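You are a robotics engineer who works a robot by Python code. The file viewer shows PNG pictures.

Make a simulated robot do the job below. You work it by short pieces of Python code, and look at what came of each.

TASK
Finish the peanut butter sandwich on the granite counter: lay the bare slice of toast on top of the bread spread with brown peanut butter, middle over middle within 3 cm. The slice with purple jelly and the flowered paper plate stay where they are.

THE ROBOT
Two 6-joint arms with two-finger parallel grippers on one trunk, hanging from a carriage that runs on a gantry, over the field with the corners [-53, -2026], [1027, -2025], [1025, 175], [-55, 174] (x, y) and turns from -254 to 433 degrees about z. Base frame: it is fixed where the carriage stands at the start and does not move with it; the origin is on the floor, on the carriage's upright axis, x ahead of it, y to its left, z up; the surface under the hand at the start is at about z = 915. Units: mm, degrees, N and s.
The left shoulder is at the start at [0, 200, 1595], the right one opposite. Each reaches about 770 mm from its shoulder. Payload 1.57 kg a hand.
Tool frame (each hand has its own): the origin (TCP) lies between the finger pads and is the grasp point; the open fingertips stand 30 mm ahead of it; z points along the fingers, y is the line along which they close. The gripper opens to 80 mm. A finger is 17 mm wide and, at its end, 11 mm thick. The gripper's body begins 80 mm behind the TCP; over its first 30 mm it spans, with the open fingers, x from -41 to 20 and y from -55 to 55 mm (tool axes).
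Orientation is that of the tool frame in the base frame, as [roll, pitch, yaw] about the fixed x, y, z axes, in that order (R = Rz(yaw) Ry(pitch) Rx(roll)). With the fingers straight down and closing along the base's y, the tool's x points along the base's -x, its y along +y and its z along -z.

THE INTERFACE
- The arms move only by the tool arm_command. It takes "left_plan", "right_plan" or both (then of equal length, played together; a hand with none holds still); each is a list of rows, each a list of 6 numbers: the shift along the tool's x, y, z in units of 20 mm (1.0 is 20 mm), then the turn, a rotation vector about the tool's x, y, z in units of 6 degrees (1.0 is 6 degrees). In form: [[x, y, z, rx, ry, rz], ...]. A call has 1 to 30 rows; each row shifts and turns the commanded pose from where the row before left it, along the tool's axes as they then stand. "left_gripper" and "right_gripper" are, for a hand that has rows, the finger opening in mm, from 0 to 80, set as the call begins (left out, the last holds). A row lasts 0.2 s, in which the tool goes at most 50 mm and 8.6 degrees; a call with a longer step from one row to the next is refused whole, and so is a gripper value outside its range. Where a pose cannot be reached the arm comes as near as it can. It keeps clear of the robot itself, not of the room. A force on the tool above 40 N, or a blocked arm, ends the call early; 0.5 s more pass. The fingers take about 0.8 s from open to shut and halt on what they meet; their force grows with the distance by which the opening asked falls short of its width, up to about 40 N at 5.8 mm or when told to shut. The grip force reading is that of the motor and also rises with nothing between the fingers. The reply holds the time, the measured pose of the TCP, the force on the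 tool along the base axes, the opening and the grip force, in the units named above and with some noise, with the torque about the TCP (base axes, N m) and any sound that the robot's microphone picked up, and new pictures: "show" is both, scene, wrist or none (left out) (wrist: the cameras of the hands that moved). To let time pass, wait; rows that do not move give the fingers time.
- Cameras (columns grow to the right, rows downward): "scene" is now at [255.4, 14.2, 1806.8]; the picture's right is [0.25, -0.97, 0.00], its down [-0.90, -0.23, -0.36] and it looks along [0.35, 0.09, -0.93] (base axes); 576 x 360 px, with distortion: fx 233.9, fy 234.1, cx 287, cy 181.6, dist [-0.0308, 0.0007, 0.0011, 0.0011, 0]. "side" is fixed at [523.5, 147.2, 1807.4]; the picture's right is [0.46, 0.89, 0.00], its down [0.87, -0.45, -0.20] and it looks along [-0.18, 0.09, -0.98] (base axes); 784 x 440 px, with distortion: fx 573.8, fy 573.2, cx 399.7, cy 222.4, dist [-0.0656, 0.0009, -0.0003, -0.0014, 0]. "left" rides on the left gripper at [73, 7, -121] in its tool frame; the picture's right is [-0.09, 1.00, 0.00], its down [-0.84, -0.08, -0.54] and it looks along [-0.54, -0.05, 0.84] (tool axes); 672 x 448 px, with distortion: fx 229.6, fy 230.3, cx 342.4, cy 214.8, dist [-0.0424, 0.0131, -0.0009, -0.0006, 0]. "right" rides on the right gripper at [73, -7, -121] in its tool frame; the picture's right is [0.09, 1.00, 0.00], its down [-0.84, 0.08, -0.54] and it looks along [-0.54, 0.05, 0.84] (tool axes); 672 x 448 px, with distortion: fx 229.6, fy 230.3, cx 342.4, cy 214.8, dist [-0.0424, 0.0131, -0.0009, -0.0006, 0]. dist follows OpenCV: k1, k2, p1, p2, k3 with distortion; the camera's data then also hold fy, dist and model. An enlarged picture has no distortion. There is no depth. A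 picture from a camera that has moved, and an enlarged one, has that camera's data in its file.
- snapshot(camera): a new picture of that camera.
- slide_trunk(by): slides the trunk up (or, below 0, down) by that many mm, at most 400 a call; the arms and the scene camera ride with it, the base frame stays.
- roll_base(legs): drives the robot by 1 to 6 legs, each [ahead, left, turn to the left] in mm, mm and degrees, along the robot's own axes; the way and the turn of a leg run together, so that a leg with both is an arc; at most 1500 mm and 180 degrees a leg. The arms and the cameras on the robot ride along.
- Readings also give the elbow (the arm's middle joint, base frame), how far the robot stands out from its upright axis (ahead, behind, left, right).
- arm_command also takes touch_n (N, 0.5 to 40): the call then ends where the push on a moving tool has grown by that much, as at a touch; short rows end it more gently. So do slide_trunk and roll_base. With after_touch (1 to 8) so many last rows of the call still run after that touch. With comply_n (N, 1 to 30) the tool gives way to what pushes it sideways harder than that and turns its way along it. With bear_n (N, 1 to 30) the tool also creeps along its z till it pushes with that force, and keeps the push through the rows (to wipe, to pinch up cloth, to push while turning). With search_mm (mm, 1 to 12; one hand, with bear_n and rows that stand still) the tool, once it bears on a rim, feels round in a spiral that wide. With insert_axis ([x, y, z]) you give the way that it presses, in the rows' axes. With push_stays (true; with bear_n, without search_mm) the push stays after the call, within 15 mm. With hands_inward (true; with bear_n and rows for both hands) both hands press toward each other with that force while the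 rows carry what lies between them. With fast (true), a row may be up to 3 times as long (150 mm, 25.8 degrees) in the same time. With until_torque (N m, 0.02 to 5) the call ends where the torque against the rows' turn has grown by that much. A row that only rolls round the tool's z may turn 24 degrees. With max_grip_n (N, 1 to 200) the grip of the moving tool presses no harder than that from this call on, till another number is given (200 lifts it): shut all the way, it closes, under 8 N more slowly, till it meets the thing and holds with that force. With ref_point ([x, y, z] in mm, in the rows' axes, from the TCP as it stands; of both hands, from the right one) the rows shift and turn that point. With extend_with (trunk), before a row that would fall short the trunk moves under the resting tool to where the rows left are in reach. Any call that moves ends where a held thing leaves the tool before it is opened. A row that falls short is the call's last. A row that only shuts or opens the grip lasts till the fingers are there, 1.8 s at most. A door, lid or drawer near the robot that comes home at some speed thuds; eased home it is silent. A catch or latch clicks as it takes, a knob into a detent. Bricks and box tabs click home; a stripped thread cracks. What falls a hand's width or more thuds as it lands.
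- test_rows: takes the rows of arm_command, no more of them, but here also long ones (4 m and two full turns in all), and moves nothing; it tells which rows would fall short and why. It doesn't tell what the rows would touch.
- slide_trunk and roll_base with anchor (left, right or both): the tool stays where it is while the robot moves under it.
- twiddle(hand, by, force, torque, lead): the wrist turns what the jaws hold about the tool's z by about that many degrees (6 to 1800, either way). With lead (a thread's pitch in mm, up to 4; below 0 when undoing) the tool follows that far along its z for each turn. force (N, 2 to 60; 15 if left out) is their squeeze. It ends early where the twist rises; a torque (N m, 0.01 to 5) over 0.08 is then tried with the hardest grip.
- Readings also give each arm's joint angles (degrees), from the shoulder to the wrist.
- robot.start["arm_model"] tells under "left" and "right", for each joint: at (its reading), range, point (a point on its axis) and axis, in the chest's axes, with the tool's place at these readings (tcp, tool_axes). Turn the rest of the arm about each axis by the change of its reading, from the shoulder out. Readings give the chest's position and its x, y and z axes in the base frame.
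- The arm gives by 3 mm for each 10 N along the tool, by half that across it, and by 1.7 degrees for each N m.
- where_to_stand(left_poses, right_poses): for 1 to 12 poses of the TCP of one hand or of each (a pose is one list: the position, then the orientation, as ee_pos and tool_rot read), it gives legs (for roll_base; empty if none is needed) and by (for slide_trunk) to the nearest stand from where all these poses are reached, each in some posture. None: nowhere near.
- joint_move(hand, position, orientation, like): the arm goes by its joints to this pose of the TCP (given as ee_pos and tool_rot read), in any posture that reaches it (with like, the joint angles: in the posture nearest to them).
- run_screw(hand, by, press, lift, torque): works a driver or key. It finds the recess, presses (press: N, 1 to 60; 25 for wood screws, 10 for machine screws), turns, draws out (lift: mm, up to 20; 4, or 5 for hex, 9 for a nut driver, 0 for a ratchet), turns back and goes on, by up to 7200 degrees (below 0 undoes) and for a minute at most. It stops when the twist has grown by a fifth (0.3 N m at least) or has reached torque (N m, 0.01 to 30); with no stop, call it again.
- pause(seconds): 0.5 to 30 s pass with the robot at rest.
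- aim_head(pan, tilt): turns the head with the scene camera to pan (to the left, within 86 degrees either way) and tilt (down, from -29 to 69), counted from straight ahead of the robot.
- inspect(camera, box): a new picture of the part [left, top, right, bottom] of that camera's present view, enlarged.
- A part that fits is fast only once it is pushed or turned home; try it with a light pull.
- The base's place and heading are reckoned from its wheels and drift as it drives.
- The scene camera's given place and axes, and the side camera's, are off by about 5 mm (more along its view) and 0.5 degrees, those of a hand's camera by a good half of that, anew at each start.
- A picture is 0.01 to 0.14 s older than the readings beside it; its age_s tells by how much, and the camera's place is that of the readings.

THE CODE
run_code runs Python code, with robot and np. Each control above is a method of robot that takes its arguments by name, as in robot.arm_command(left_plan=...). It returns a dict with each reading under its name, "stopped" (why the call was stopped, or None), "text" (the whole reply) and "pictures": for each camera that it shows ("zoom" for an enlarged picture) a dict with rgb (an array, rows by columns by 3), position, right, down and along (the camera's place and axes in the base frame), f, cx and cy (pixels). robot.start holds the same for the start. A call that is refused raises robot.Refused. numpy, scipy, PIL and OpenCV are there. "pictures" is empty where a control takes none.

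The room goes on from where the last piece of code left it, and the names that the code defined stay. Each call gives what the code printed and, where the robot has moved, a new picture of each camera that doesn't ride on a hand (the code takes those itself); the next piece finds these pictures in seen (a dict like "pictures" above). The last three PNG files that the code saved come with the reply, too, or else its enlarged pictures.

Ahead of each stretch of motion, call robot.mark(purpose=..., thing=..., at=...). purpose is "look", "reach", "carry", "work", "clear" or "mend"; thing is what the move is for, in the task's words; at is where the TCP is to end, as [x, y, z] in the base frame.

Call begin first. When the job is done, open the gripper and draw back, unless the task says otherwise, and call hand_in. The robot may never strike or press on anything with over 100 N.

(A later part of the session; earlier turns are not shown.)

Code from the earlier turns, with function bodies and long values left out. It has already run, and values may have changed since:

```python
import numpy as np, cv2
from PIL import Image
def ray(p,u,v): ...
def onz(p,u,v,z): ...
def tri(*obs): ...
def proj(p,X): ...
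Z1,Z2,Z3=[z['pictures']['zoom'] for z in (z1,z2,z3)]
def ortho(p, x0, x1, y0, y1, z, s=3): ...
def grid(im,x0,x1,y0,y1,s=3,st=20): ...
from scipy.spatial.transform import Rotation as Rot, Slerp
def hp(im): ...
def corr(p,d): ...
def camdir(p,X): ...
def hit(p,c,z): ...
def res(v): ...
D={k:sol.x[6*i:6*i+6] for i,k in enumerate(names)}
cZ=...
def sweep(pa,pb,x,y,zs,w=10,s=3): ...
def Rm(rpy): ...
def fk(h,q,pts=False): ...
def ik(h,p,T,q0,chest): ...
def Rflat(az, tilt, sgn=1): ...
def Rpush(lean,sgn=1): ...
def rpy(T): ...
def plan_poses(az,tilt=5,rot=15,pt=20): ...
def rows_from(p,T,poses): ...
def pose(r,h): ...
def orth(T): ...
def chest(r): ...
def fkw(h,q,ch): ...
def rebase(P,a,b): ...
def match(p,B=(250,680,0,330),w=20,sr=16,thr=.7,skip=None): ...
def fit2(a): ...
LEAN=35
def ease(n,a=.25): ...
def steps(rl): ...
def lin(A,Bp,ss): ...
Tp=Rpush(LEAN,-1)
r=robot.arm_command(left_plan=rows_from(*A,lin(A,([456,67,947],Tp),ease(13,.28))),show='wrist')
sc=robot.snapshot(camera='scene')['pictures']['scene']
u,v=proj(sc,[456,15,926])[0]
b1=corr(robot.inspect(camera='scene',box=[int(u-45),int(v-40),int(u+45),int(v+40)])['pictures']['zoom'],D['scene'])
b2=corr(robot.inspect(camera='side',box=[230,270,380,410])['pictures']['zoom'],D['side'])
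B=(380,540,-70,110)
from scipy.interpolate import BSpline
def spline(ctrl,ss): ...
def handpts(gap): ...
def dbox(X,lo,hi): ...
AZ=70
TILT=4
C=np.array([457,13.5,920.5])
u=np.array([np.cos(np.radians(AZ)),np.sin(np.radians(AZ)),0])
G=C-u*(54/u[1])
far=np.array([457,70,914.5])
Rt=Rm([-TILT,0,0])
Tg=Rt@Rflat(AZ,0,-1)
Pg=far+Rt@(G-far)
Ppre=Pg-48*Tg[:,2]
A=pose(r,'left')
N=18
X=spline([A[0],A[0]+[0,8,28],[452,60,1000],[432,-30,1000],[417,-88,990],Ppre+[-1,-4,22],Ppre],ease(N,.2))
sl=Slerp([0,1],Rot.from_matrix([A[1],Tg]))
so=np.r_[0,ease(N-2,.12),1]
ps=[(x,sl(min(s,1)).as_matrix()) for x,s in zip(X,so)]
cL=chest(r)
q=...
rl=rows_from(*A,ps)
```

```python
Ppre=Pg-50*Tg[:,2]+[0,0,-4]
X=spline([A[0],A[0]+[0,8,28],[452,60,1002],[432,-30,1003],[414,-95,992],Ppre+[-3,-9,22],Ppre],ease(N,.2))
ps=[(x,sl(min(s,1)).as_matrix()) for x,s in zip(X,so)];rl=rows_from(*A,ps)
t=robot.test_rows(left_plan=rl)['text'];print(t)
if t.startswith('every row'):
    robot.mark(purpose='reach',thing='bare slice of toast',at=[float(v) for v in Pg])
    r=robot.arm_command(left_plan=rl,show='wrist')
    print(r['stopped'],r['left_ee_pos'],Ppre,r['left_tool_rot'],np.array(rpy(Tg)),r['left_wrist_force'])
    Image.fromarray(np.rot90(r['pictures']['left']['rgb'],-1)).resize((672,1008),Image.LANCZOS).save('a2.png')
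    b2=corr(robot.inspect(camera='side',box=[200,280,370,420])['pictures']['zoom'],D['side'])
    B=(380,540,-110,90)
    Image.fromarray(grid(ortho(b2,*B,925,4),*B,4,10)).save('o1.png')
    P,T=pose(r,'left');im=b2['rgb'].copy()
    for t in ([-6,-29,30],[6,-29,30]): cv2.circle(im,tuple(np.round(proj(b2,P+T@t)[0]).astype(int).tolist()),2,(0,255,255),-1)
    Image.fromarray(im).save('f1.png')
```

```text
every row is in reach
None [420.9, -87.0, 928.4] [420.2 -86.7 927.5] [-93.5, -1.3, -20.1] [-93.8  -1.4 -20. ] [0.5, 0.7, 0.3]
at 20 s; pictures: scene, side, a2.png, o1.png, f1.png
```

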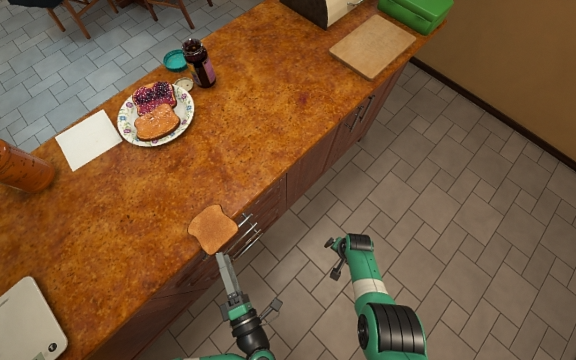

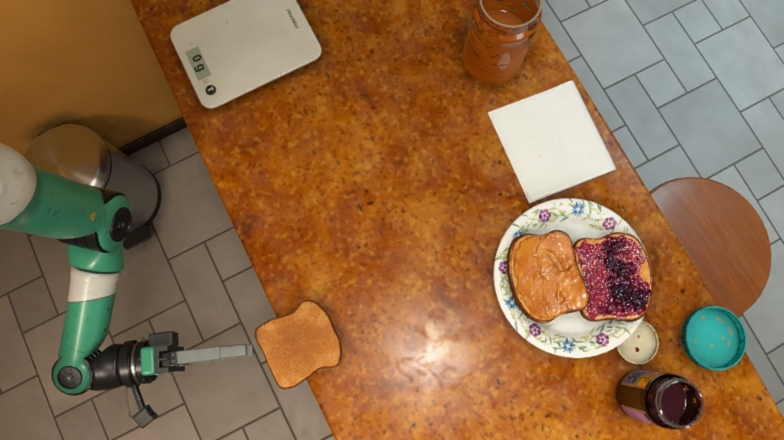

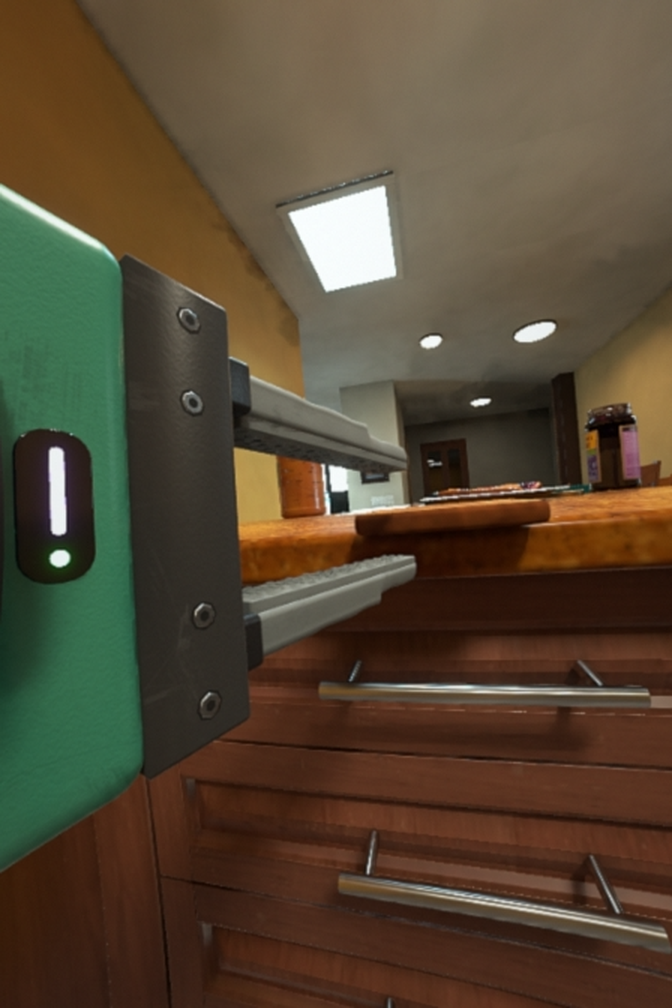

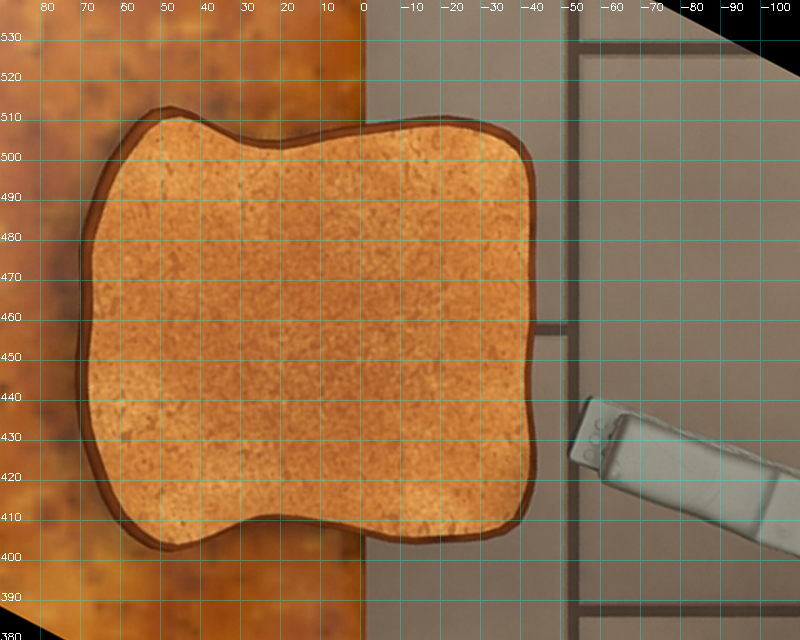

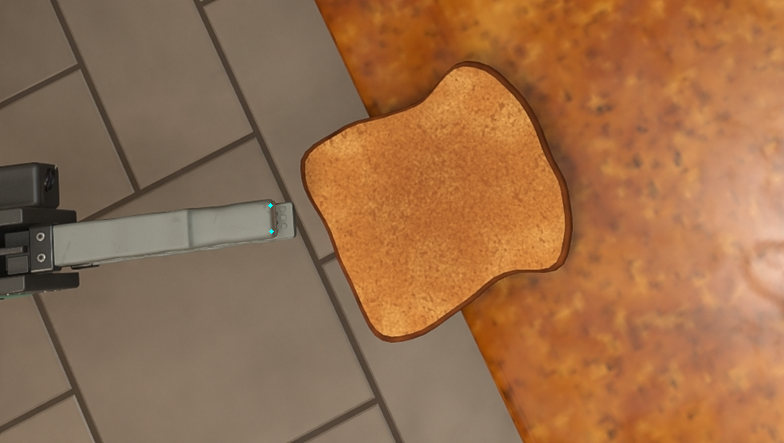

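```python
A=pose(r,'left');Pg2=Pg+[0,-.7,0]
r=robot.arm_command(left_plan=rows_from(*A,lin(A,(Pg2,Tg),ease(5,.35))))
print(r['stopped'],r['left_ee_pos'],r['left_wrist_force'])
if r['stopped'] is None and np.linalg.norm(r['left_wrist_force'])<3:
    r=robot.arm_command(left_plan=[[0]*6],left_gripper=0,max_grip_n=6,show='wrist')
    print(r['text'])
    Image.fromarray(np.rot90(robot.inspect(camera='left',box=[250,100,450,290])['pictures']['zoom']['rgb'],-1)).save('a2.png')
    b2=corr(robot.inspect(camera='side',box=[200,280,370,420])['pictures']['zoom'],D['side'])
    Image.fromarray(grid(ortho(b2,*B,928,4),*B,4,10)).save('o1.png')
```

```text
None [437.1, -39.2, 926.7] [-0.7, -0.4, 0.1]
time: 23.7
left_ee_pos: [437.2, -39.2, 926.8]
left_tool_rot: [-93.7, -1.5, -19.9]
left_wrist_force: [0.6, 0.3, 0.9]
left_mean force: [0.1, 0.06, 0.22]
left_ft_torque: [0.09, 0.01, -0.02]
left_finger_gap: 10.2
left_gripper_force: 4.4
left_joint angles: [-55.4, -14.0, 0.0, 88.2, 94.9, 93.6, 17.7]
left_elbow: [161.2, -160.8, 1036.2]
right_ee_pos: [687.6, -291.5, 713.8]
right_tool_rot: [-180.0, 0.1, -173.3]
right_wrist_force: [0.1, 0.2, 0.1]
right_mean force: [0.18, 0.09, -0.38]
right_ft_torque: [0.01, -0.02, 0.02]
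right_finger_gap: 79.9
right_gripper_force: 0.1
right_joint angles: [-8.2, 37.1, 0.0, 11.8, 0.0, -48.8, 32.1]
right_elbow: [567.8, -386.4, 1120.5]
left joints allow a turn about the tool's z of: [190.0, -150.0]
trunk travel left (down, up): [-339.0, 297.0]
robot x, y, heading: [299.7, -346.6, 30.5]
stands out: [405.0, 94.0, 302.0, 271.0]
chest position: [301.7, -349.0, 1340.5]
chest axes: [[0.8611, 0.5085, 0.0], [-0.5085, 0.8611, 0.0], [0.0, 0.0, 1.0]]
head pan, tilt: [14.4, 68.8]
at 24 s; pictures: scene, side, a2.png, o1.png
```

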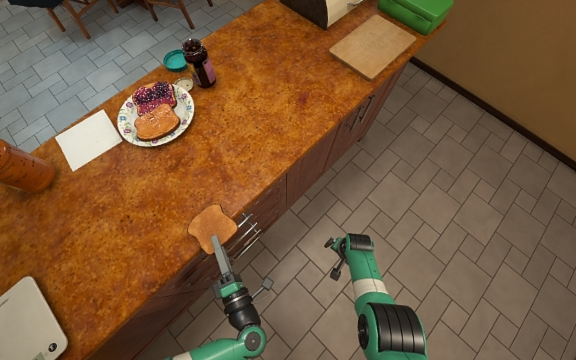

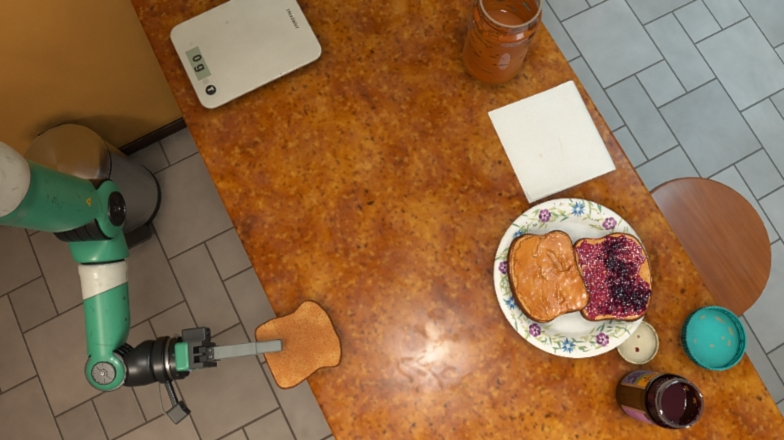

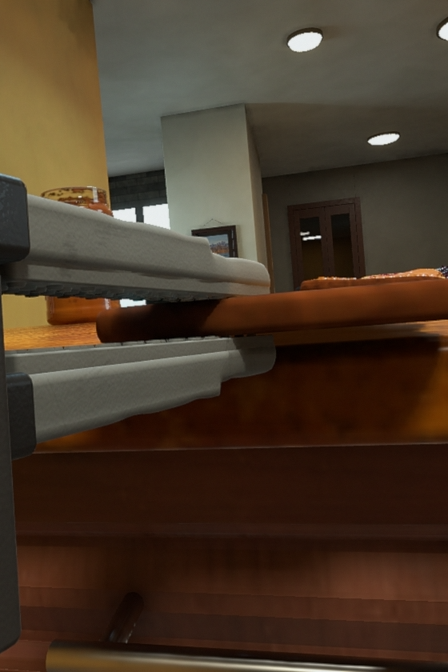

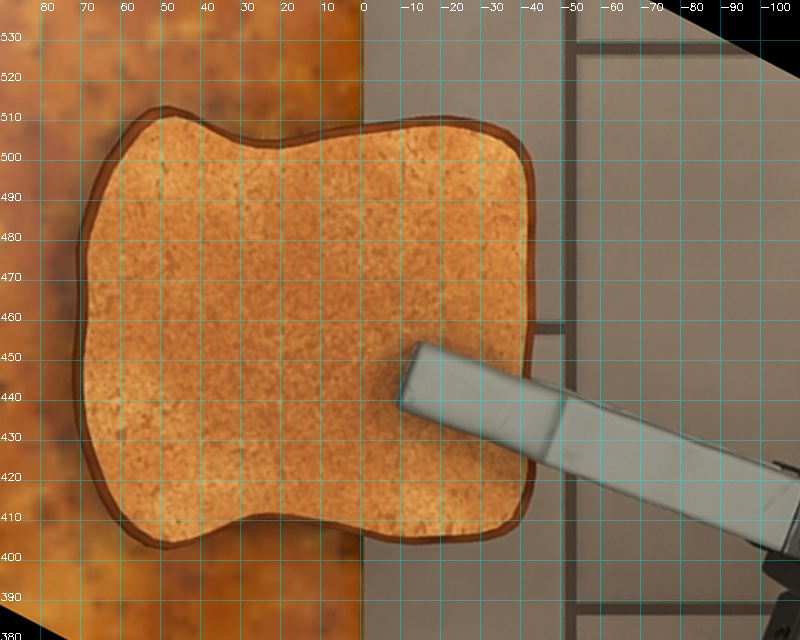

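```python
A=pose(r,'left')
Rtoast=Rm([-TILT,0,0]);farL=A[1].T@(np.array([457,71,914.5])-A[0]);RL_=A[1].T@Rtoast;print(farL)
PB=np.array([540,393.,939]);ROT=-12.5;PT=16
Rp=Rm([0,0,ROT])@Rm([-PT,0,0]);Tpl=Rp@RL_.T
farp=PB+Rm([0,0,ROT])@[0,52,0];Ppl=farp-Tpl@farL;print(Ppl)
Ph=Ppl+[0,0,22];N=18
X=spline([A[0],A[0]+[0,0,35],A[0]+[5,25,75],(A[0]+Ph)/2*[1,1,0]+[0,0,1012],Ph+[-12,-50,22],Ph],ease(N,.33))
sl=Slerp([0,1],Rot.from_matrix([A[1],Tpl]));so=np.r_[0,0,0,0,ease(N-4,.3)]
ps=[(x,sl(min(s,1)).as_matrix()) for x,s in zip(X,so)]
q=np.array(r['left_joint angles'])
for P in ps:
    q,e,m=ik('left',*P,q,cL);W=[P[0]+h@P[1].T for h in handpts(12)]
    print(P[0],q,round(m),'far',P[0]+P[1]@farL,'counter',[round(dbox(w,[0,-4,870],[900,600,915])) for w in W])
rl=rows_from(*A,ps);print(steps(rl))
t=robot.test_rows(left_plan=rows_from(*A,ps+[(Ppl,Tpl),(Ppl+[-35,-55,0],Tpl),(Ppl+[-70,-120,50],Tpl)]))['text'];print(t)
if t.startswith('every row'):
    robot.mark(purpose='carry',thing='bare slice of toast',at=[float(v) for v in Ppl])
    r=robot.arm_command(left_plan=rl,show='wrist')
    print(r['stopped'],r['left_ee_pos'],r['left_tool_rot'],r['left_wrist_force'],r['left_finger_gap'],r['left_gripper_force'],r['left_joint angles'])
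    h1=corr(robot.inspect(camera='left',box=[260,40,460,270])['pictures']['zoom'],D['left'])
    Image.fromarray(np.rot90(h1['rgb'],-1)).resize((896,1344),Image.LANCZOS).save('a2.png')
    b2=corr(robot.inspect(camera='side',box=[450,190,670,365])['pictures']['zoom'],D['side'])
    Image.fromarray(b2['rgb']).save('f1.png')
```

```text
[-19.2   4.7 110.9]
[509.1 345.3 973.9]
[437.2 -39.2 929.8] [-55.1 -14.2   0.   88.8  94.8  93.4  17.2] 22 far [457.   71.  917.5] counter [5, 100, 148]
[437.3 -38.6 939. ] [-54.9 -14.9   0.   91.7  94.6  93.4  14.9] 22 far [457.1  71.6 926.7] counter [7, 100, 148]
[437.9 -35.7 953.9] [-54.  -15.9   0.   96.4  94.2  92.8  11.3] 22 far [457.7  74.5 941.6] counter [20, 97, 146]
[439.8 -25.9 972.6] [-50.7 -17.2   0.  102.   93.7  89.9   6.7] 25 far [459.6  84.3 960.3] counter [38, 87, 139]
[443.9  -4.4 988.7] [-43.4 -18.4   0.  107.   93.7  82.7   2.4] 32 far [464.  105.7 976.1] counter [54, 69, 124]
[449.8  26.9 998.8] [-32.6 -18.7   0.  110.1  95.   71.6  -1.3] 37 far [470.7 136.8 985.4] counter [61, 48, 103]
[ 456.3   62.  1004.6] [-20.6 -17.7   0.  111.4  98.   59.3  -5.5] 36 far [478.6 171.4 989.7] counter [67, 40, 83]
[ 462.7   97.5 1008. ] [ -9.6 -15.4   0.  111.4 103.6  48.  -11.5] 36 far [487.1 206.2 991.2] counter [71, 45, 75]
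[ 469.1  133.  1010.3] [  0.1 -11.9   0.  110.2 112.4  38.7 -20.3] 37 far [495.8 240.8 991.1] counter [74, 49, 78]
[ 475.4  168.6 1012.2] [  8.1  -7.5   0.  107.6 124.2  32.  -31.7] 39 far [504.4 275.3 990.6] counter [76, 52, 82]
[ 481.6  204.3 1013.6] [ 14.5  -2.4   0.  103.7 137.8  27.8 -44.8] 26 far [513.  309.8 989.8] counter [76, 55, 86]
[ 488.   239.9 1013.9] [ 19.7   3.3   0.   98.3 151.3  25.3 -57.7] 13 far [521.6 344.2 987.7] counter [76, 57, 89]
[ 494.   272.8 1012.3] [ 23.6   9.    0.   91.7 163.2  23.5 -68.9] 1 far [529.8 375.7 983.9] counter [74, 57, 90]
[ 499.2  299.5 1009. ] [ 26.4  14.    0.   85.  173.3  22.  -78.5] -9 far [537.2 401.  978.3] counter [70, 55, 89]
[ 503.4  320.  1004.6] [ 28.3  18.1   0.   78.7 181.3  20.6 -86.2] -17 far [543.3 420.2 972.1] counter [65, 52, 87]
[ 506.6  334.2 1000.3] [ 29.5  21.3   0.   73.3 187.4  19.2 -92.2] -23 far [547.7 433.5 966.4] counter [61, 48, 84]
[508.5 342.6 997.1] [ 30.2  23.2   0.   69.8 191.4  18.2 -96.1] -27 far [550.4 441.2 962.4] counter [57, 46, 82]
[509.1 345.3 995.9] [ 30.4  23.9   0.   68.5 192.9  17.8 -97.6] -29 far [551.3 443.8 961. ] counter [56, 45, 81]
[[ 3.   9.1 15.2 21.2 27.2 33.4 36.2 36.2 36.2 36.2 36.2 36.2 33.5 27.4 21.3 15.2  9.1  3. ]
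 [ 0.   0.   0.   0.   0.2  0.6  1.1  1.5  1.8  1.8  1.8  1.8  1.8  1.8  1.5  1.1  0.6  0.2]]
left hand would fall short: row 14, 15, 16, 17, 18, 19, 20, 21 (row 14: joint 4 at its end (1 is at the shoulder); short by 18.0 mm and 2.0 degrees; another posture of the arm reaches the last pose; with extend_with the robot looks for a place from which the rows are in reach)
at 24 s; pictures: scene, side
```

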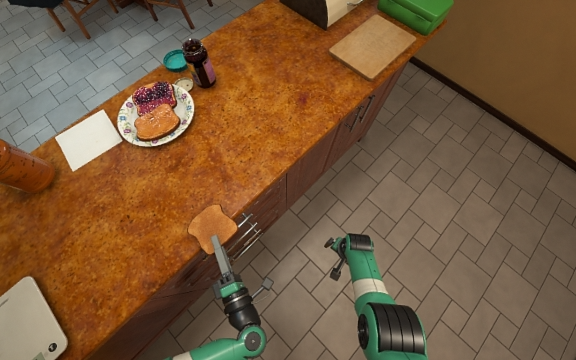

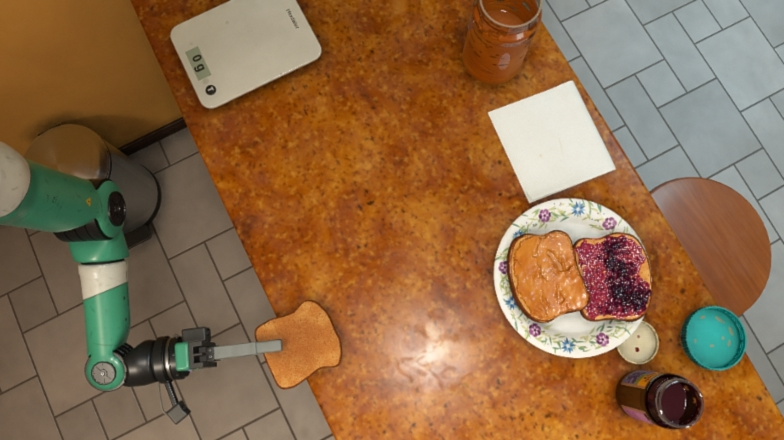

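```python
ROT=-3
def placepose(pt,dz=0,rot=None):
    T=Rm([0,0,ROT if rot is None else rot])@Rm([-pt,0,0])@RL_.T
    return PB+Rm([0,0,ROT])@[0,52,dz]-T@farL,T
Ppl,Tpl=placepose(16);Ph,Th=placepose(13,26)
X=spline([A[0],A[0]+[0,0,35],A[0]+[5,25,75],(A[0]+Ph)/2*[1,1,0]+[0,0,1010],Ph+[-10,-50,18],Ph],ease(N,.33))
sl=Slerp([0,1],Rot.from_matrix([A[1],Th]))
ps=[(x,sl(min(s,1)).as_matrix()) for x,s in zip(X,so)]
tail=[(Ppl,Tpl),(Ppl+[-18,-55,0],Tpl),(Ppl+[-35,-130,50],Tpl)]
q=np.array(r['left_joint angles'])
for P in ps+tail:
    q,e,m=ik('left',*P,q,cL);W=[P[0]+h@P[1].T for h in handpts(12)]
    print(P[0],q,round(m),'counter',[round(dbox(w,[0,-4,870],[900,600,915])) for w in W])
rl=rows_from(*A,ps)
t=robot.test_rows(left_plan=rows_from(*A,ps+tail))['text'];print(t)
if t.startswith('every row'):
    robot.mark(purpose='carry',thing='bare slice of toast',at=[float(v) for v in Ppl])
    r=robot.arm_command(left_plan=rl,show='wrist')
    print(r['stopped'],r['left_ee_pos'],r['left_tool_rot'],r['left_wrist_force'],r['left_finger_gap'],r['left_gripper_force'],r['left_joint angles'])
    h1=corr(robot.inspect(camera='left',box=[260,40,460,270])['pictures']['zoom'],D['left'])
    Image.fromarray(np.rot90(h1['rgb'],-1)).resize((896,1344),Image.LANCZOS).save('a2.png')
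    b2=corr(robot.inspect(camera='side',box=[450,190,670,365])['pictures']['zoom'],D['side'])
    Image.fromarray(b2['rgb']).save('f1.png')
```

```text
[437.2 -39.2 929.8] [-55.1 -14.2   0.   88.8  94.8  93.4  17.2] 22 counter [5, 100, 148]
[437.3 -38.6 938.8] [-54.9 -14.9   0.   91.7  94.6  93.4  15. ] 22 counter [7, 100, 148]
[437.9 -35.9 953.6] [-54.  -15.9   0.   96.3  94.2  92.8  11.4] 22 counter [20, 97, 146]
[439.8 -26.3 972.1] [-50.9 -17.2   0.  101.9  93.7  90.    6.8] 25 counter [38, 87, 140]
[444.2  -5.3 988.2] [-43.7 -18.2   0.  106.7  93.7  83.1   2.6] 32 counter [54, 70, 125]
[450.7  25.5 998.2] [-33.2 -18.1   0.  109.4  94.7  72.7  -1. ] 38 counter [60, 48, 103]
[ 458.1   60.1 1003.6] [-22.  -16.7   0.  110.1  97.1  61.6  -4.6] 37 counter [66, 39, 83]
[ 465.5   94.9 1006.5] [-12.  -14.    0.  109.3 101.1  51.9  -9. ] 38 counter [69, 43, 72]
[ 473.   129.8 1008.3] [ -3.6 -10.3   0.  107.4 106.6  44.  -14.5] 40 counter [71, 46, 74]
[ 480.5  164.8 1009.5] [  3.4  -5.9   0.  104.2 113.   38.  -20.7] 43 counter [73, 48, 77]
[ 488.   199.7 1010.2] [  9.   -0.8   0.   99.9 119.7  33.3 -27. ] 44 counter [74, 50, 80]
[ 495.5  234.7 1010. ] [ 13.6   4.6   0.   94.2 125.9  29.6 -32.5] 38 counter [73, 51, 82]
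[ 502.4  267.  1008.3] [ 17.2  10.    0.   87.5 130.5  26.3 -36.5] 33 counter [71, 50, 82]
[ 508.   293.3 1005.4] [ 19.7  14.8   0.   80.9 133.5  23.5 -38.8] 30 counter [68, 48, 81]
[ 512.2  313.6 1001.7] [ 21.4  18.7   0.   74.8 134.6  21.  -39.3] 29 counter [64, 45, 79]
[515.1 327.9 998. ] [ 22.5  21.6   0.   69.7 134.2  18.9 -38.5] 30 counter [60, 42, 76]
[516.8 336.4 995.4] [ 23.2  23.5   0.   66.3 133.2  17.5 -37.2] 31 counter [57, 40, 74]
[517.4 339.2 994.4] [ 23.4  24.2   0.   65.1 132.7  17.  -36.6] 31 counter [56, 39, 73]
[517.4 340.9 973.9] [ 23.7  25.5   0.   60.4 133.3  16.1 -35.6] 31 counter [34, 23, 59]
[499.4 285.9 973.9] [ 20.7  13.2   0.   79.7 140.5  23.2 -43.1] 24 counter [34, 23, 59]
[ 482.4  210.9 1023.9] [ 13.6   0.8   0.  107.8 145.5  40.1 -50.5] 19 counter [84, 73, 109]
every row is in reach
None [518.0, 339.8, 992.3] [-102.3, -4.5, -22.3] [-0.6, -0.5, 0.4] 10.2 4.9 [23.2, 24.3, 0.0, 65.0, 132.3, 17.3, -36.2]
at 28 s; pictures: scene, side, a2.png, f1.png
```

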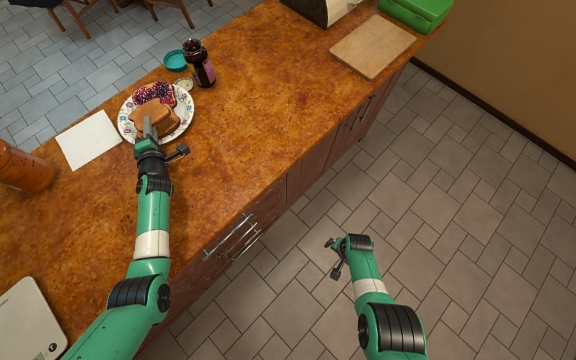

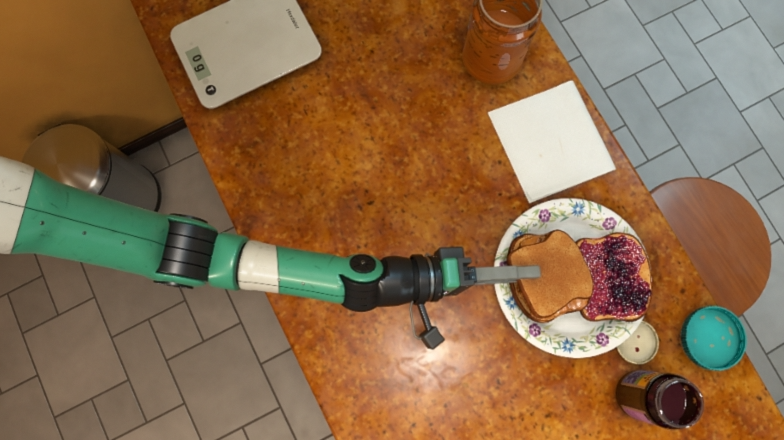

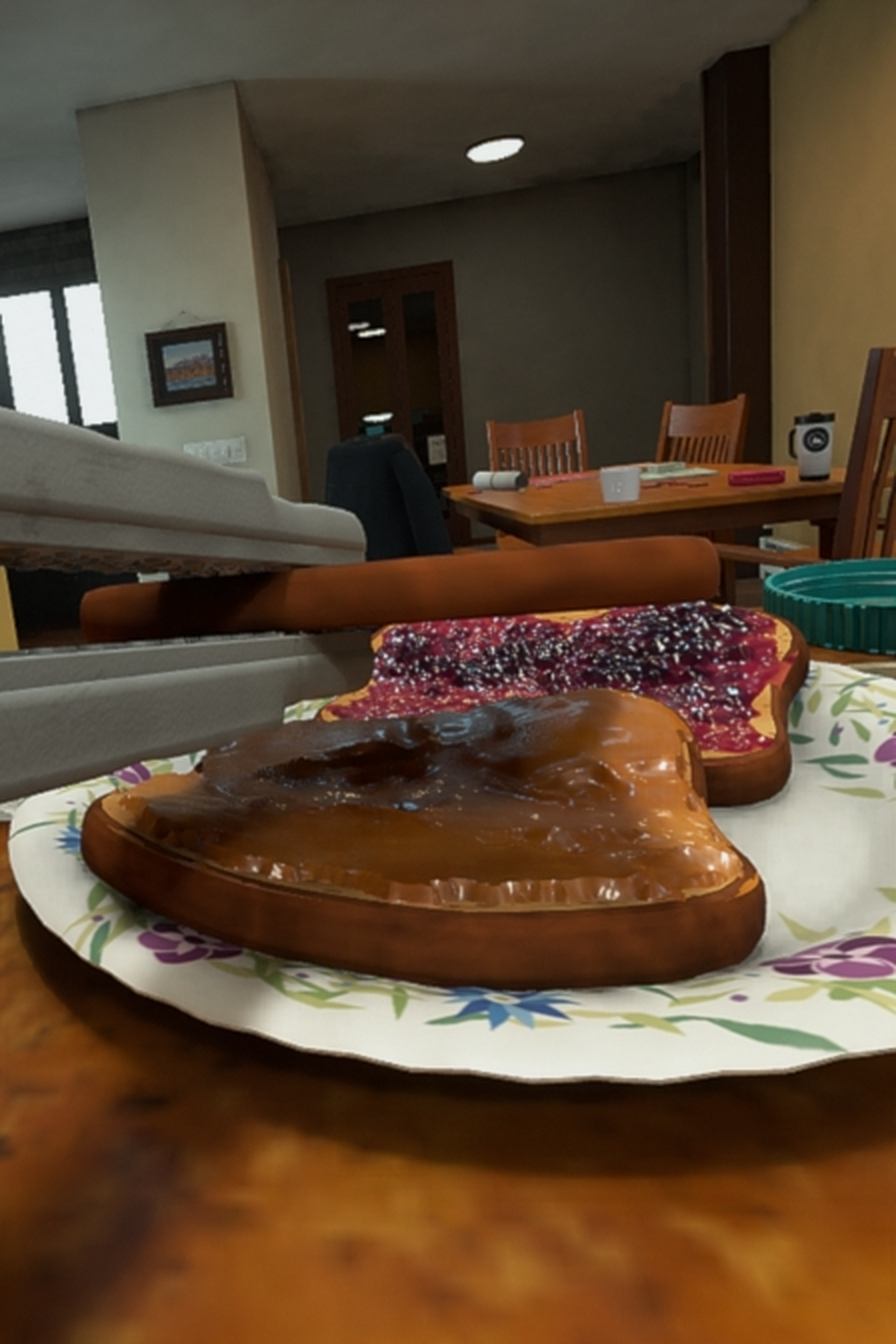

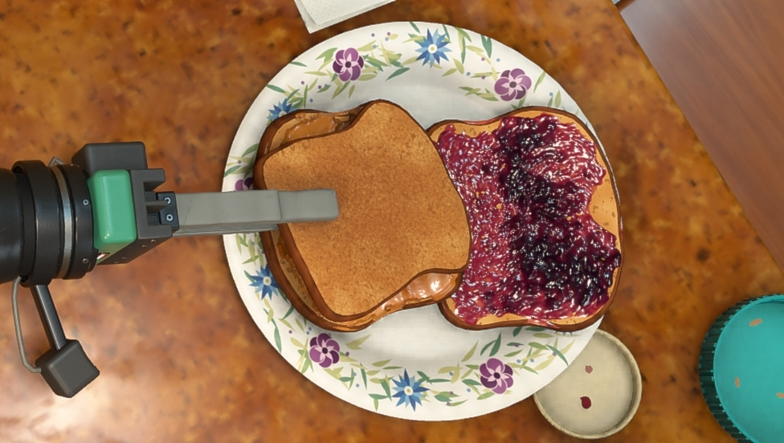

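```python
P,T=pose(r,'left')
def rr_(c,r_): return (r_/2,447-c/2)
def onplane(p,uv,Q,n):
    o,d=ray(p,*uv);n=np.array(n,float);return o+d*((np.array(Q)-o)@n)/(d@n)
nf=Rm([0,0,-12])@[0,1,0]
for c in [(738,858),(712,815),(690,740),(660,703)]: print('PB far',onplane(h1,rr_(*c),[551,438,0],nf))
for c in [(420,882),(260,858)]: print('PB near',onplane(h1,rr_(*c),[535,348,0],nf))
print('blue flower',onplane(h1,rr_(505,1003),[551,326,0],[0,1,0]),'purple',onplane(h1,rr_(878,957),[604,336,0],[0,1,0]))
Rt_=T@RL_
def toastw(x,y,z): return P+T@farL+Rt_@[x-457,y-71,z]
im=np.ascontiguousarray(np.array(Image.fromarray(np.rot90(h1['rgb'],-1)).resize((896,1344),Image.LANCZOS)))
im2=b2['rgb'].copy()
for x,y in [(513,48),(500,62),(475,70),(510,-25),(500,-43),(410,-40),(403,48),(445,71)]:
    for z in (0,12):
        u,v=proj(h1,toastw(x,y,z))[0];cv2.circle(im,(int((447-v)*2),int(u*2)),3,(0,255,255) if z else (255,255,0),-1)
    cv2.circle(im2,tuple(np.round(proj(b2,toastw(x,y,9))[0]).astype(int).tolist()),2,(0,255,255),-1)
for t in ([7,-5,30],[7,5,30],[7,15,30]):
    u,v=proj(h1,P+T@t)[0];cv2.circle(im,(int((447-v)*2),int(u*2)),3,(255,0,0),-1)
print('toast mid',toastw(457,13.5,6),'far',toastw(457,71,0))
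Image.fromarray(im[400:1100]).save('a2.png');Image.fromarray(im2).save('f1.png')
```

```text
PB far [628.8 421.5 901.6]
PB far [623.3 422.6 913.1]
PB far [618.8 423.6 933.1]
PB far [612.5 424.9 942.9]
PB near [547.1 345.4 939.6]
PB near [517.8 351.7 942.2]
blue flower [558.  326.  929.2] purple [615.9 336.  929.7]
toast mid [540.4 391.  981.6] far [543.1 445.6 962.7]
at 28 s; pictures: a2.png, f1.png
```

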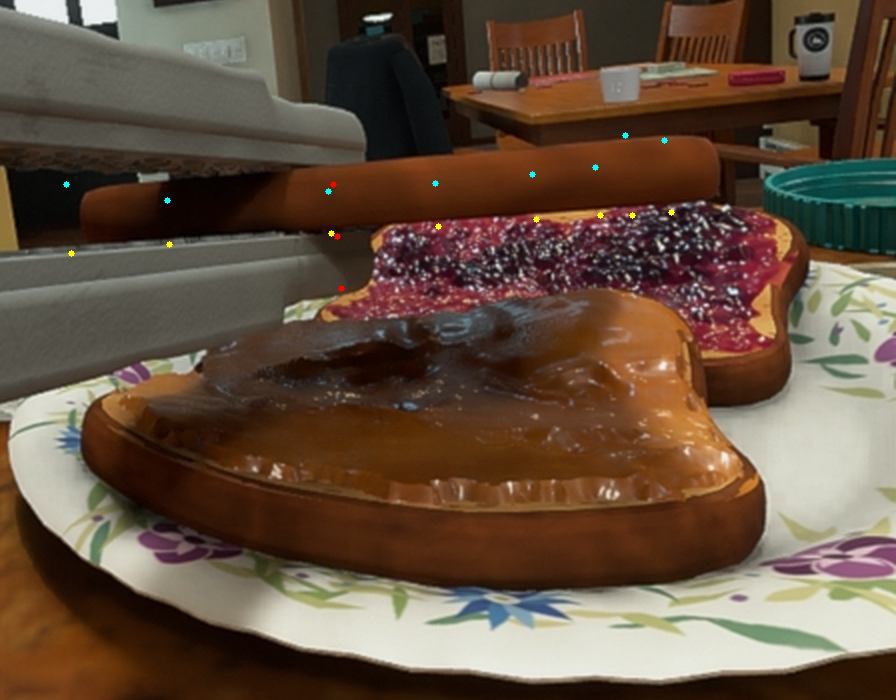

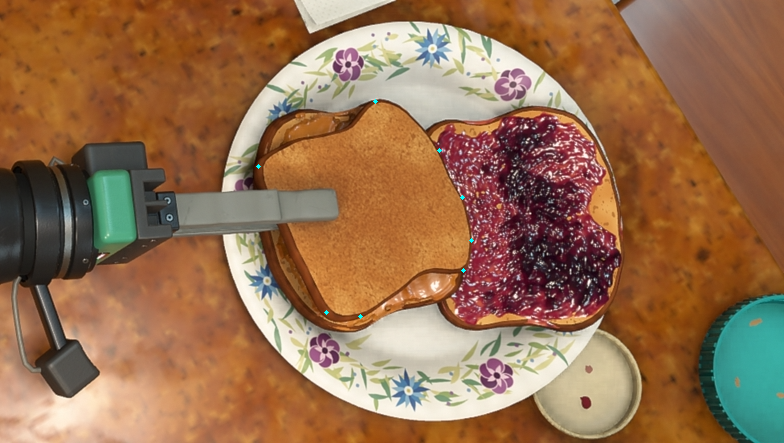

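```python
A=pose(r,'left');Ppl,Tpl=placepose(15.5,1.0)
r=robot.arm_command(left_plan=rows_from(*A,lin(A,(Ppl,Tpl),ease(5,.4))),show='wrist')
print(r['stopped'],r['left_ee_pos'],Ppl,r['left_tool_rot'],r['left_wrist_force'],r['left_ft_torque'],r['left_finger_gap'],r['left_gripper_force'])
def views():
    global h1,b2
    h1=corr(robot.inspect(camera='left',box=[260,40,460,270])['pictures']['zoom'],D['left'])
    Image.fromarray(np.rot90(h1['rgb'],-1)).resize((896,1344),Image.LANCZOS).crop((0,350,896,1050)).save('a2.png')
    b2=corr(robot.inspect(camera='side',box=[450,190,670,365])['pictures']['zoom'],D['side'])
    Image.fromarray(b2['rgb']).save('f1.png')
views()
```

```text
None [516.5, 340.6, 974.1] [517.4 340.6 974. ] [-104.4, -5.4, -22.5] [-0.3, 0.8, -0.2] [0.0, 0.03, 0.03] 10.2 4.8
at 30 s; pictures: scene, side, a2.png, f1.png
```

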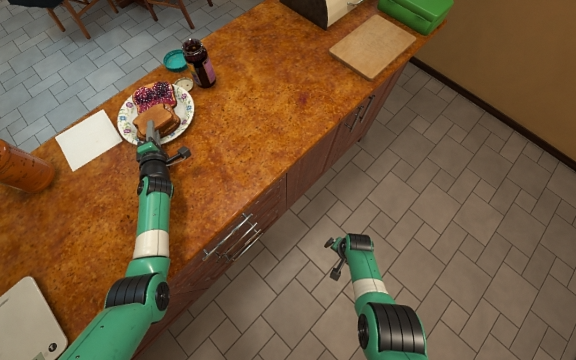

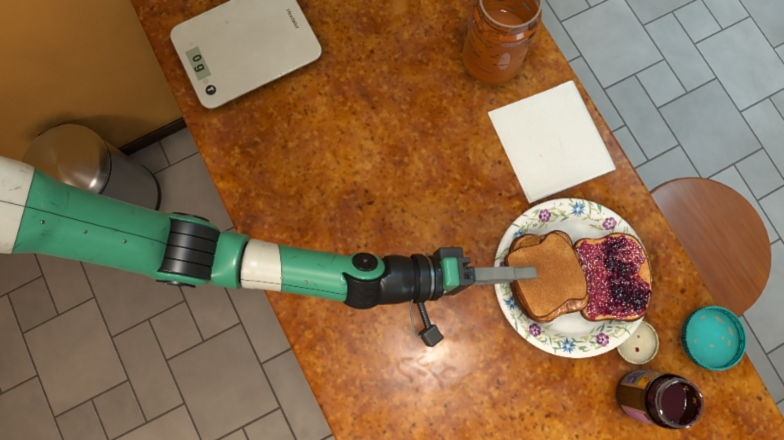

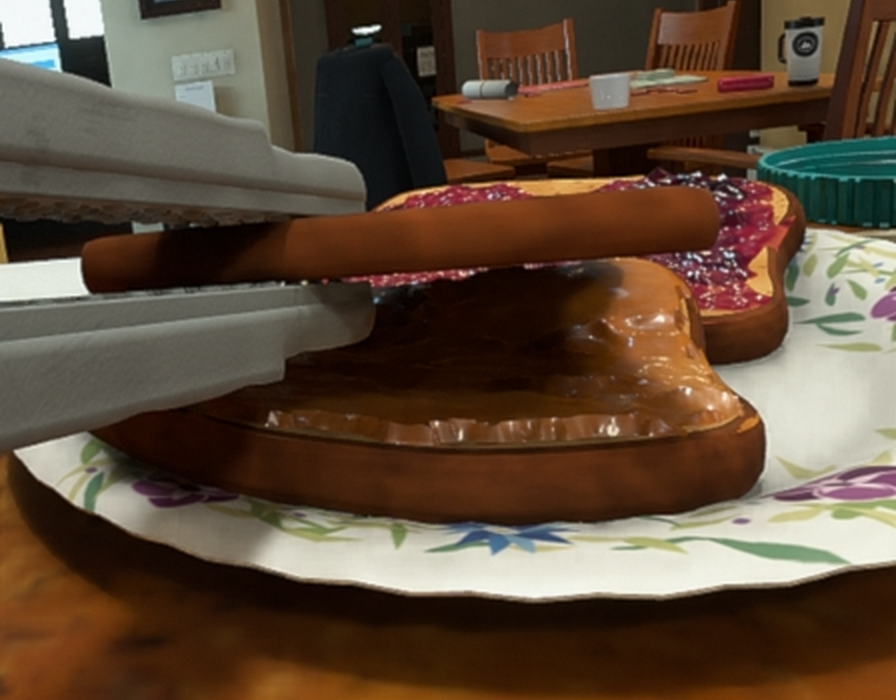

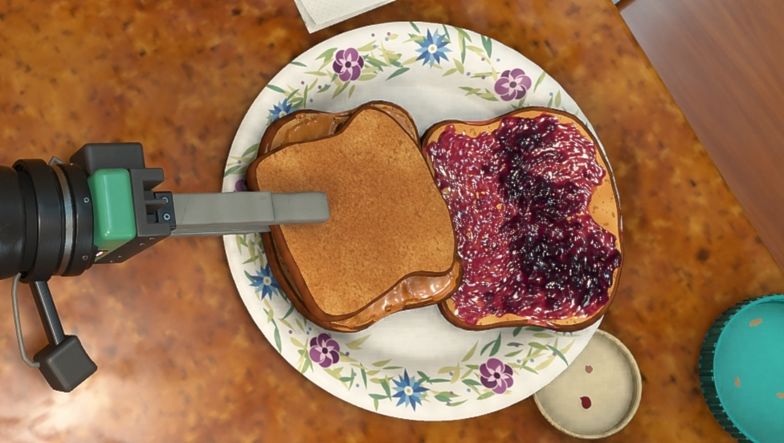

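```python
A=pose(r,'left');P,T=A
piv=P+T@[0,5.1,-3]; uh=T[:,2]*[1,1,0];uh/=np.linalg.norm(uh); ax=Rm([0,0,ROT])@[-1,0,0]
def relpose(dp,half,back,up=0):
    U=Rot.from_rotvec(ax*np.radians(dp)).as_matrix()@T
    return piv-uh*back+[0,0,up]-U@[0,half,-3],U
ps=[relpose(1.5,9.5,0),relpose(5,12,0),relpose(9,12,2,.5),relpose(12,12,6,1),relpose(12,12,11,1),relpose(12,12,16,1)]
tail=[relpose(12,12,45,1),(relpose(12,12,60,1)[0]+[0,-90,60],relpose(8,12,0)[1])]
q=np.array(r['left_joint angles'])
for Pp in ps+tail:
    q,e,m=ik('left',*Pp,q,cL);print(Pp[0],q,round(m),'tip',Pp[0]+Pp[1]@[0,22,30])
t=robot.test_rows(left_plan=rows_from(*A,ps+tail))['text'];print(t)
if t.startswith('every row'):
    robot.mark(purpose='clear',thing='bare slice of toast',at=[float(v) for v in tail[-1][0]])
    r=robot.arm_command(left_plan=rows_from(*A,ps),left_gripper=24)
    print(r['stopped'],r['left_ee_pos'],r['left_tool_rot'],r['left_wrist_force'],r['left_finger_gap'])
    views()
```

```text
[516.6 342.  978.2] [ 24.1  25.4   0.   62.4 141.1  17.6 -43.2] 23 tip [528. 362. 949.]
[516.6 343.3 980.2] [ 24.6  26.    0.   64.9 153.   22.4 -53.9] 11 tip [528.  361.5 949.8]
[515.9 342.2 980.2] [ 25.   26.5   0.   67.3 161.1  28.1 -60.4] 3 tip [527.1 358.2 948.6]
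[514.3 339.1 980.3] [ 25.3  26.5   0.   69.7 165.4  32.9 -63.6] -1 tip [525.4 353.4 947.8]
[512.2 334.5 980.3] [ 25.1  25.4   0.   71.6 165.4  33.6 -63.7] -1 tip [523.4 348.8 947.8]
[510.2 329.9 980.3] [ 25.   24.3   0.   73.4 165.5  34.4 -63.8] -2 tip [521.4 344.3 947.8]
[498.5 303.4 980.3] [ 24.2  18.3   0.   82.9 165.5  38.  -63.9] -1 tip [509.7 317.7 947.8]
[ 492.4  199.7 1040.3] [ 12.    4.    0.  114.5 154.   54.8 -56.9] 10 tip [ 503.7  216.3 1009. ]
every row is in reach
None [513.1, 329.4, 980.6] [-116.0, -9.0, -20.6] [-0.1, 0.2, 1.0] 24.0
at 34 s; pictures: scene, side, a2.png, f1.png
```

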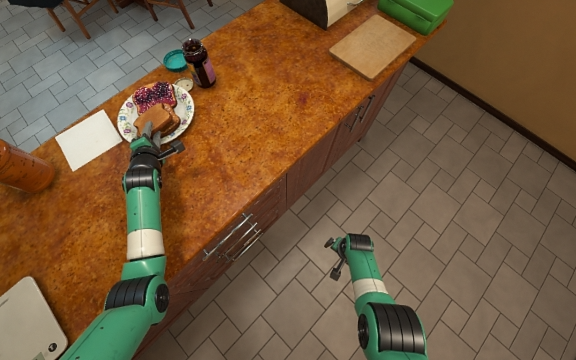

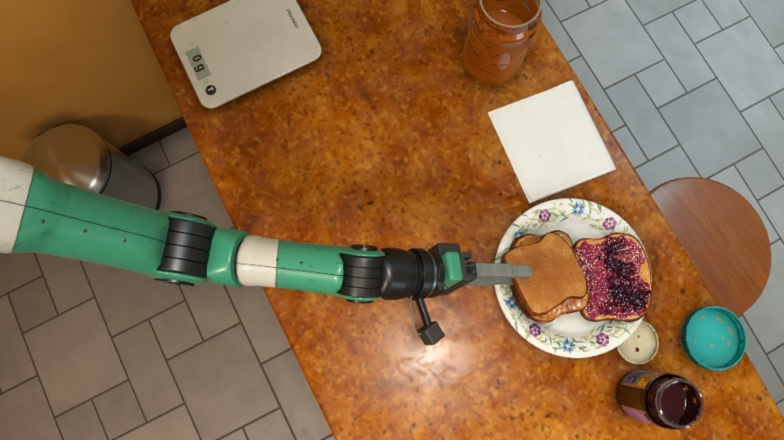

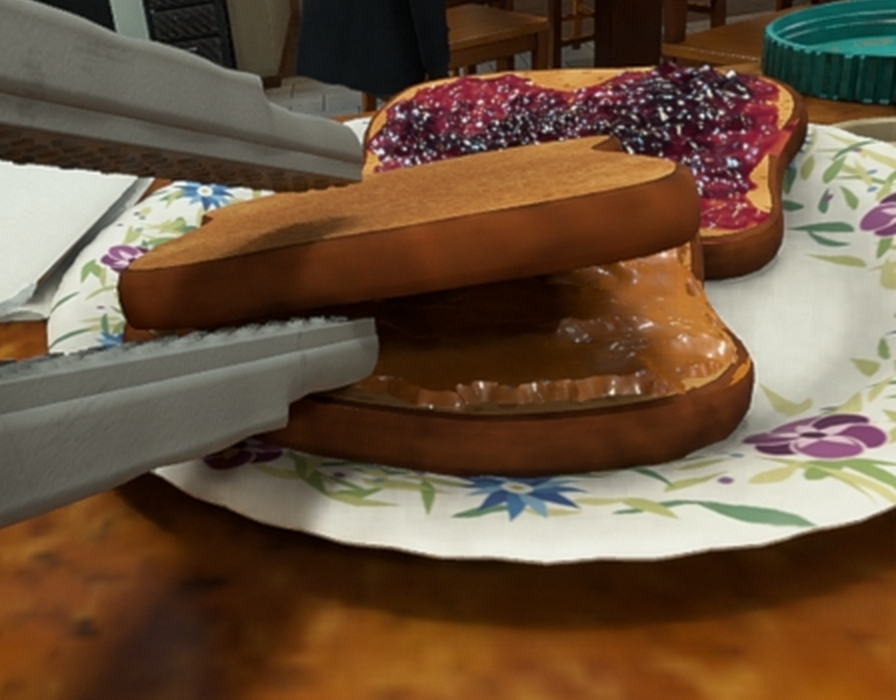

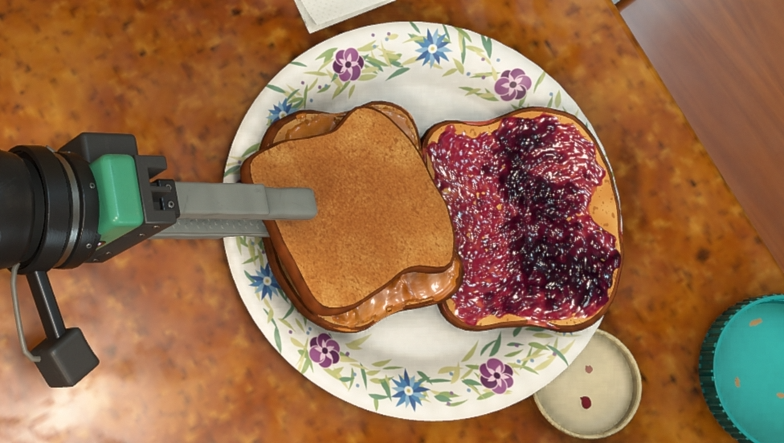

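```python
A=pose(r,'left');P,T=A
u2=np.array([np.cos(np.radians(72)),np.sin(np.radians(72)),0])
ps=[(P-u2*b+[0,0,h],T) for b,h in [(4,0),(10,0),(17,0),(25,0),(35,1),(48,7),(62,17),(74,27)]]
end=(P-u2*150+[0,0,85],Rm([0,0,4])@T)
t=robot.test_rows(left_plan=rows_from(*A,ps+[end]))['text'];print(t)
robot.mark(purpose='clear',thing='bare slice of toast',at=[float(v) for v in end[0]])
r=robot.arm_command(left_plan=rows_from(*A,ps))
print(r['stopped'],r['left_ee_pos'],r['left_wrist_force'],[l for l in r['text'].split('\n') if 'sound' in l or 'heard' in l])
if r['stopped'] is None:
    A=pose(r,'left')
    r=robot.arm_command(left_plan=rows_from(*A,lin(A,end,ease(5))),left_gripper=80)
    print(r['stopped'],r['left_ee_pos'],r['left_wrist_force'],r['left_finger_gap'])
h1=robot.inspect(camera='left',box=[230,90,400,300])['pictures']['zoom']
Image.fromarray(np.rot90(h1['rgb'],-1)).resize((896,1344),Image.LANCZOS).crop((0,300,896,1000)).save('a2.png')
e2=corr(robot.inspect(camera='side',box=[480,185,670,370])['pictures']['zoom'],D['side'])
Image.fromarray(np.vstack([Z2['rgb'],e2['rgb']])).save('f1.png')
B=(450,630,290,490)
Image.fromarray(np.hstack([grid(ortho(cZ[2],*B,936,3),*B),grid(ortho(e2,*B,950,3),*B)])).save('o1.png')
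```

```text
every row is in reach
None [487.1, 258.1, 1008.7] [-0.2, 0.4, -0.5] []
None [468.0, 188.5, 1067.0] [0.5, 0.6, -0.4] 80.1
at 38 s; pictures: scene, side, a2.png, f1.png, o1.png
```

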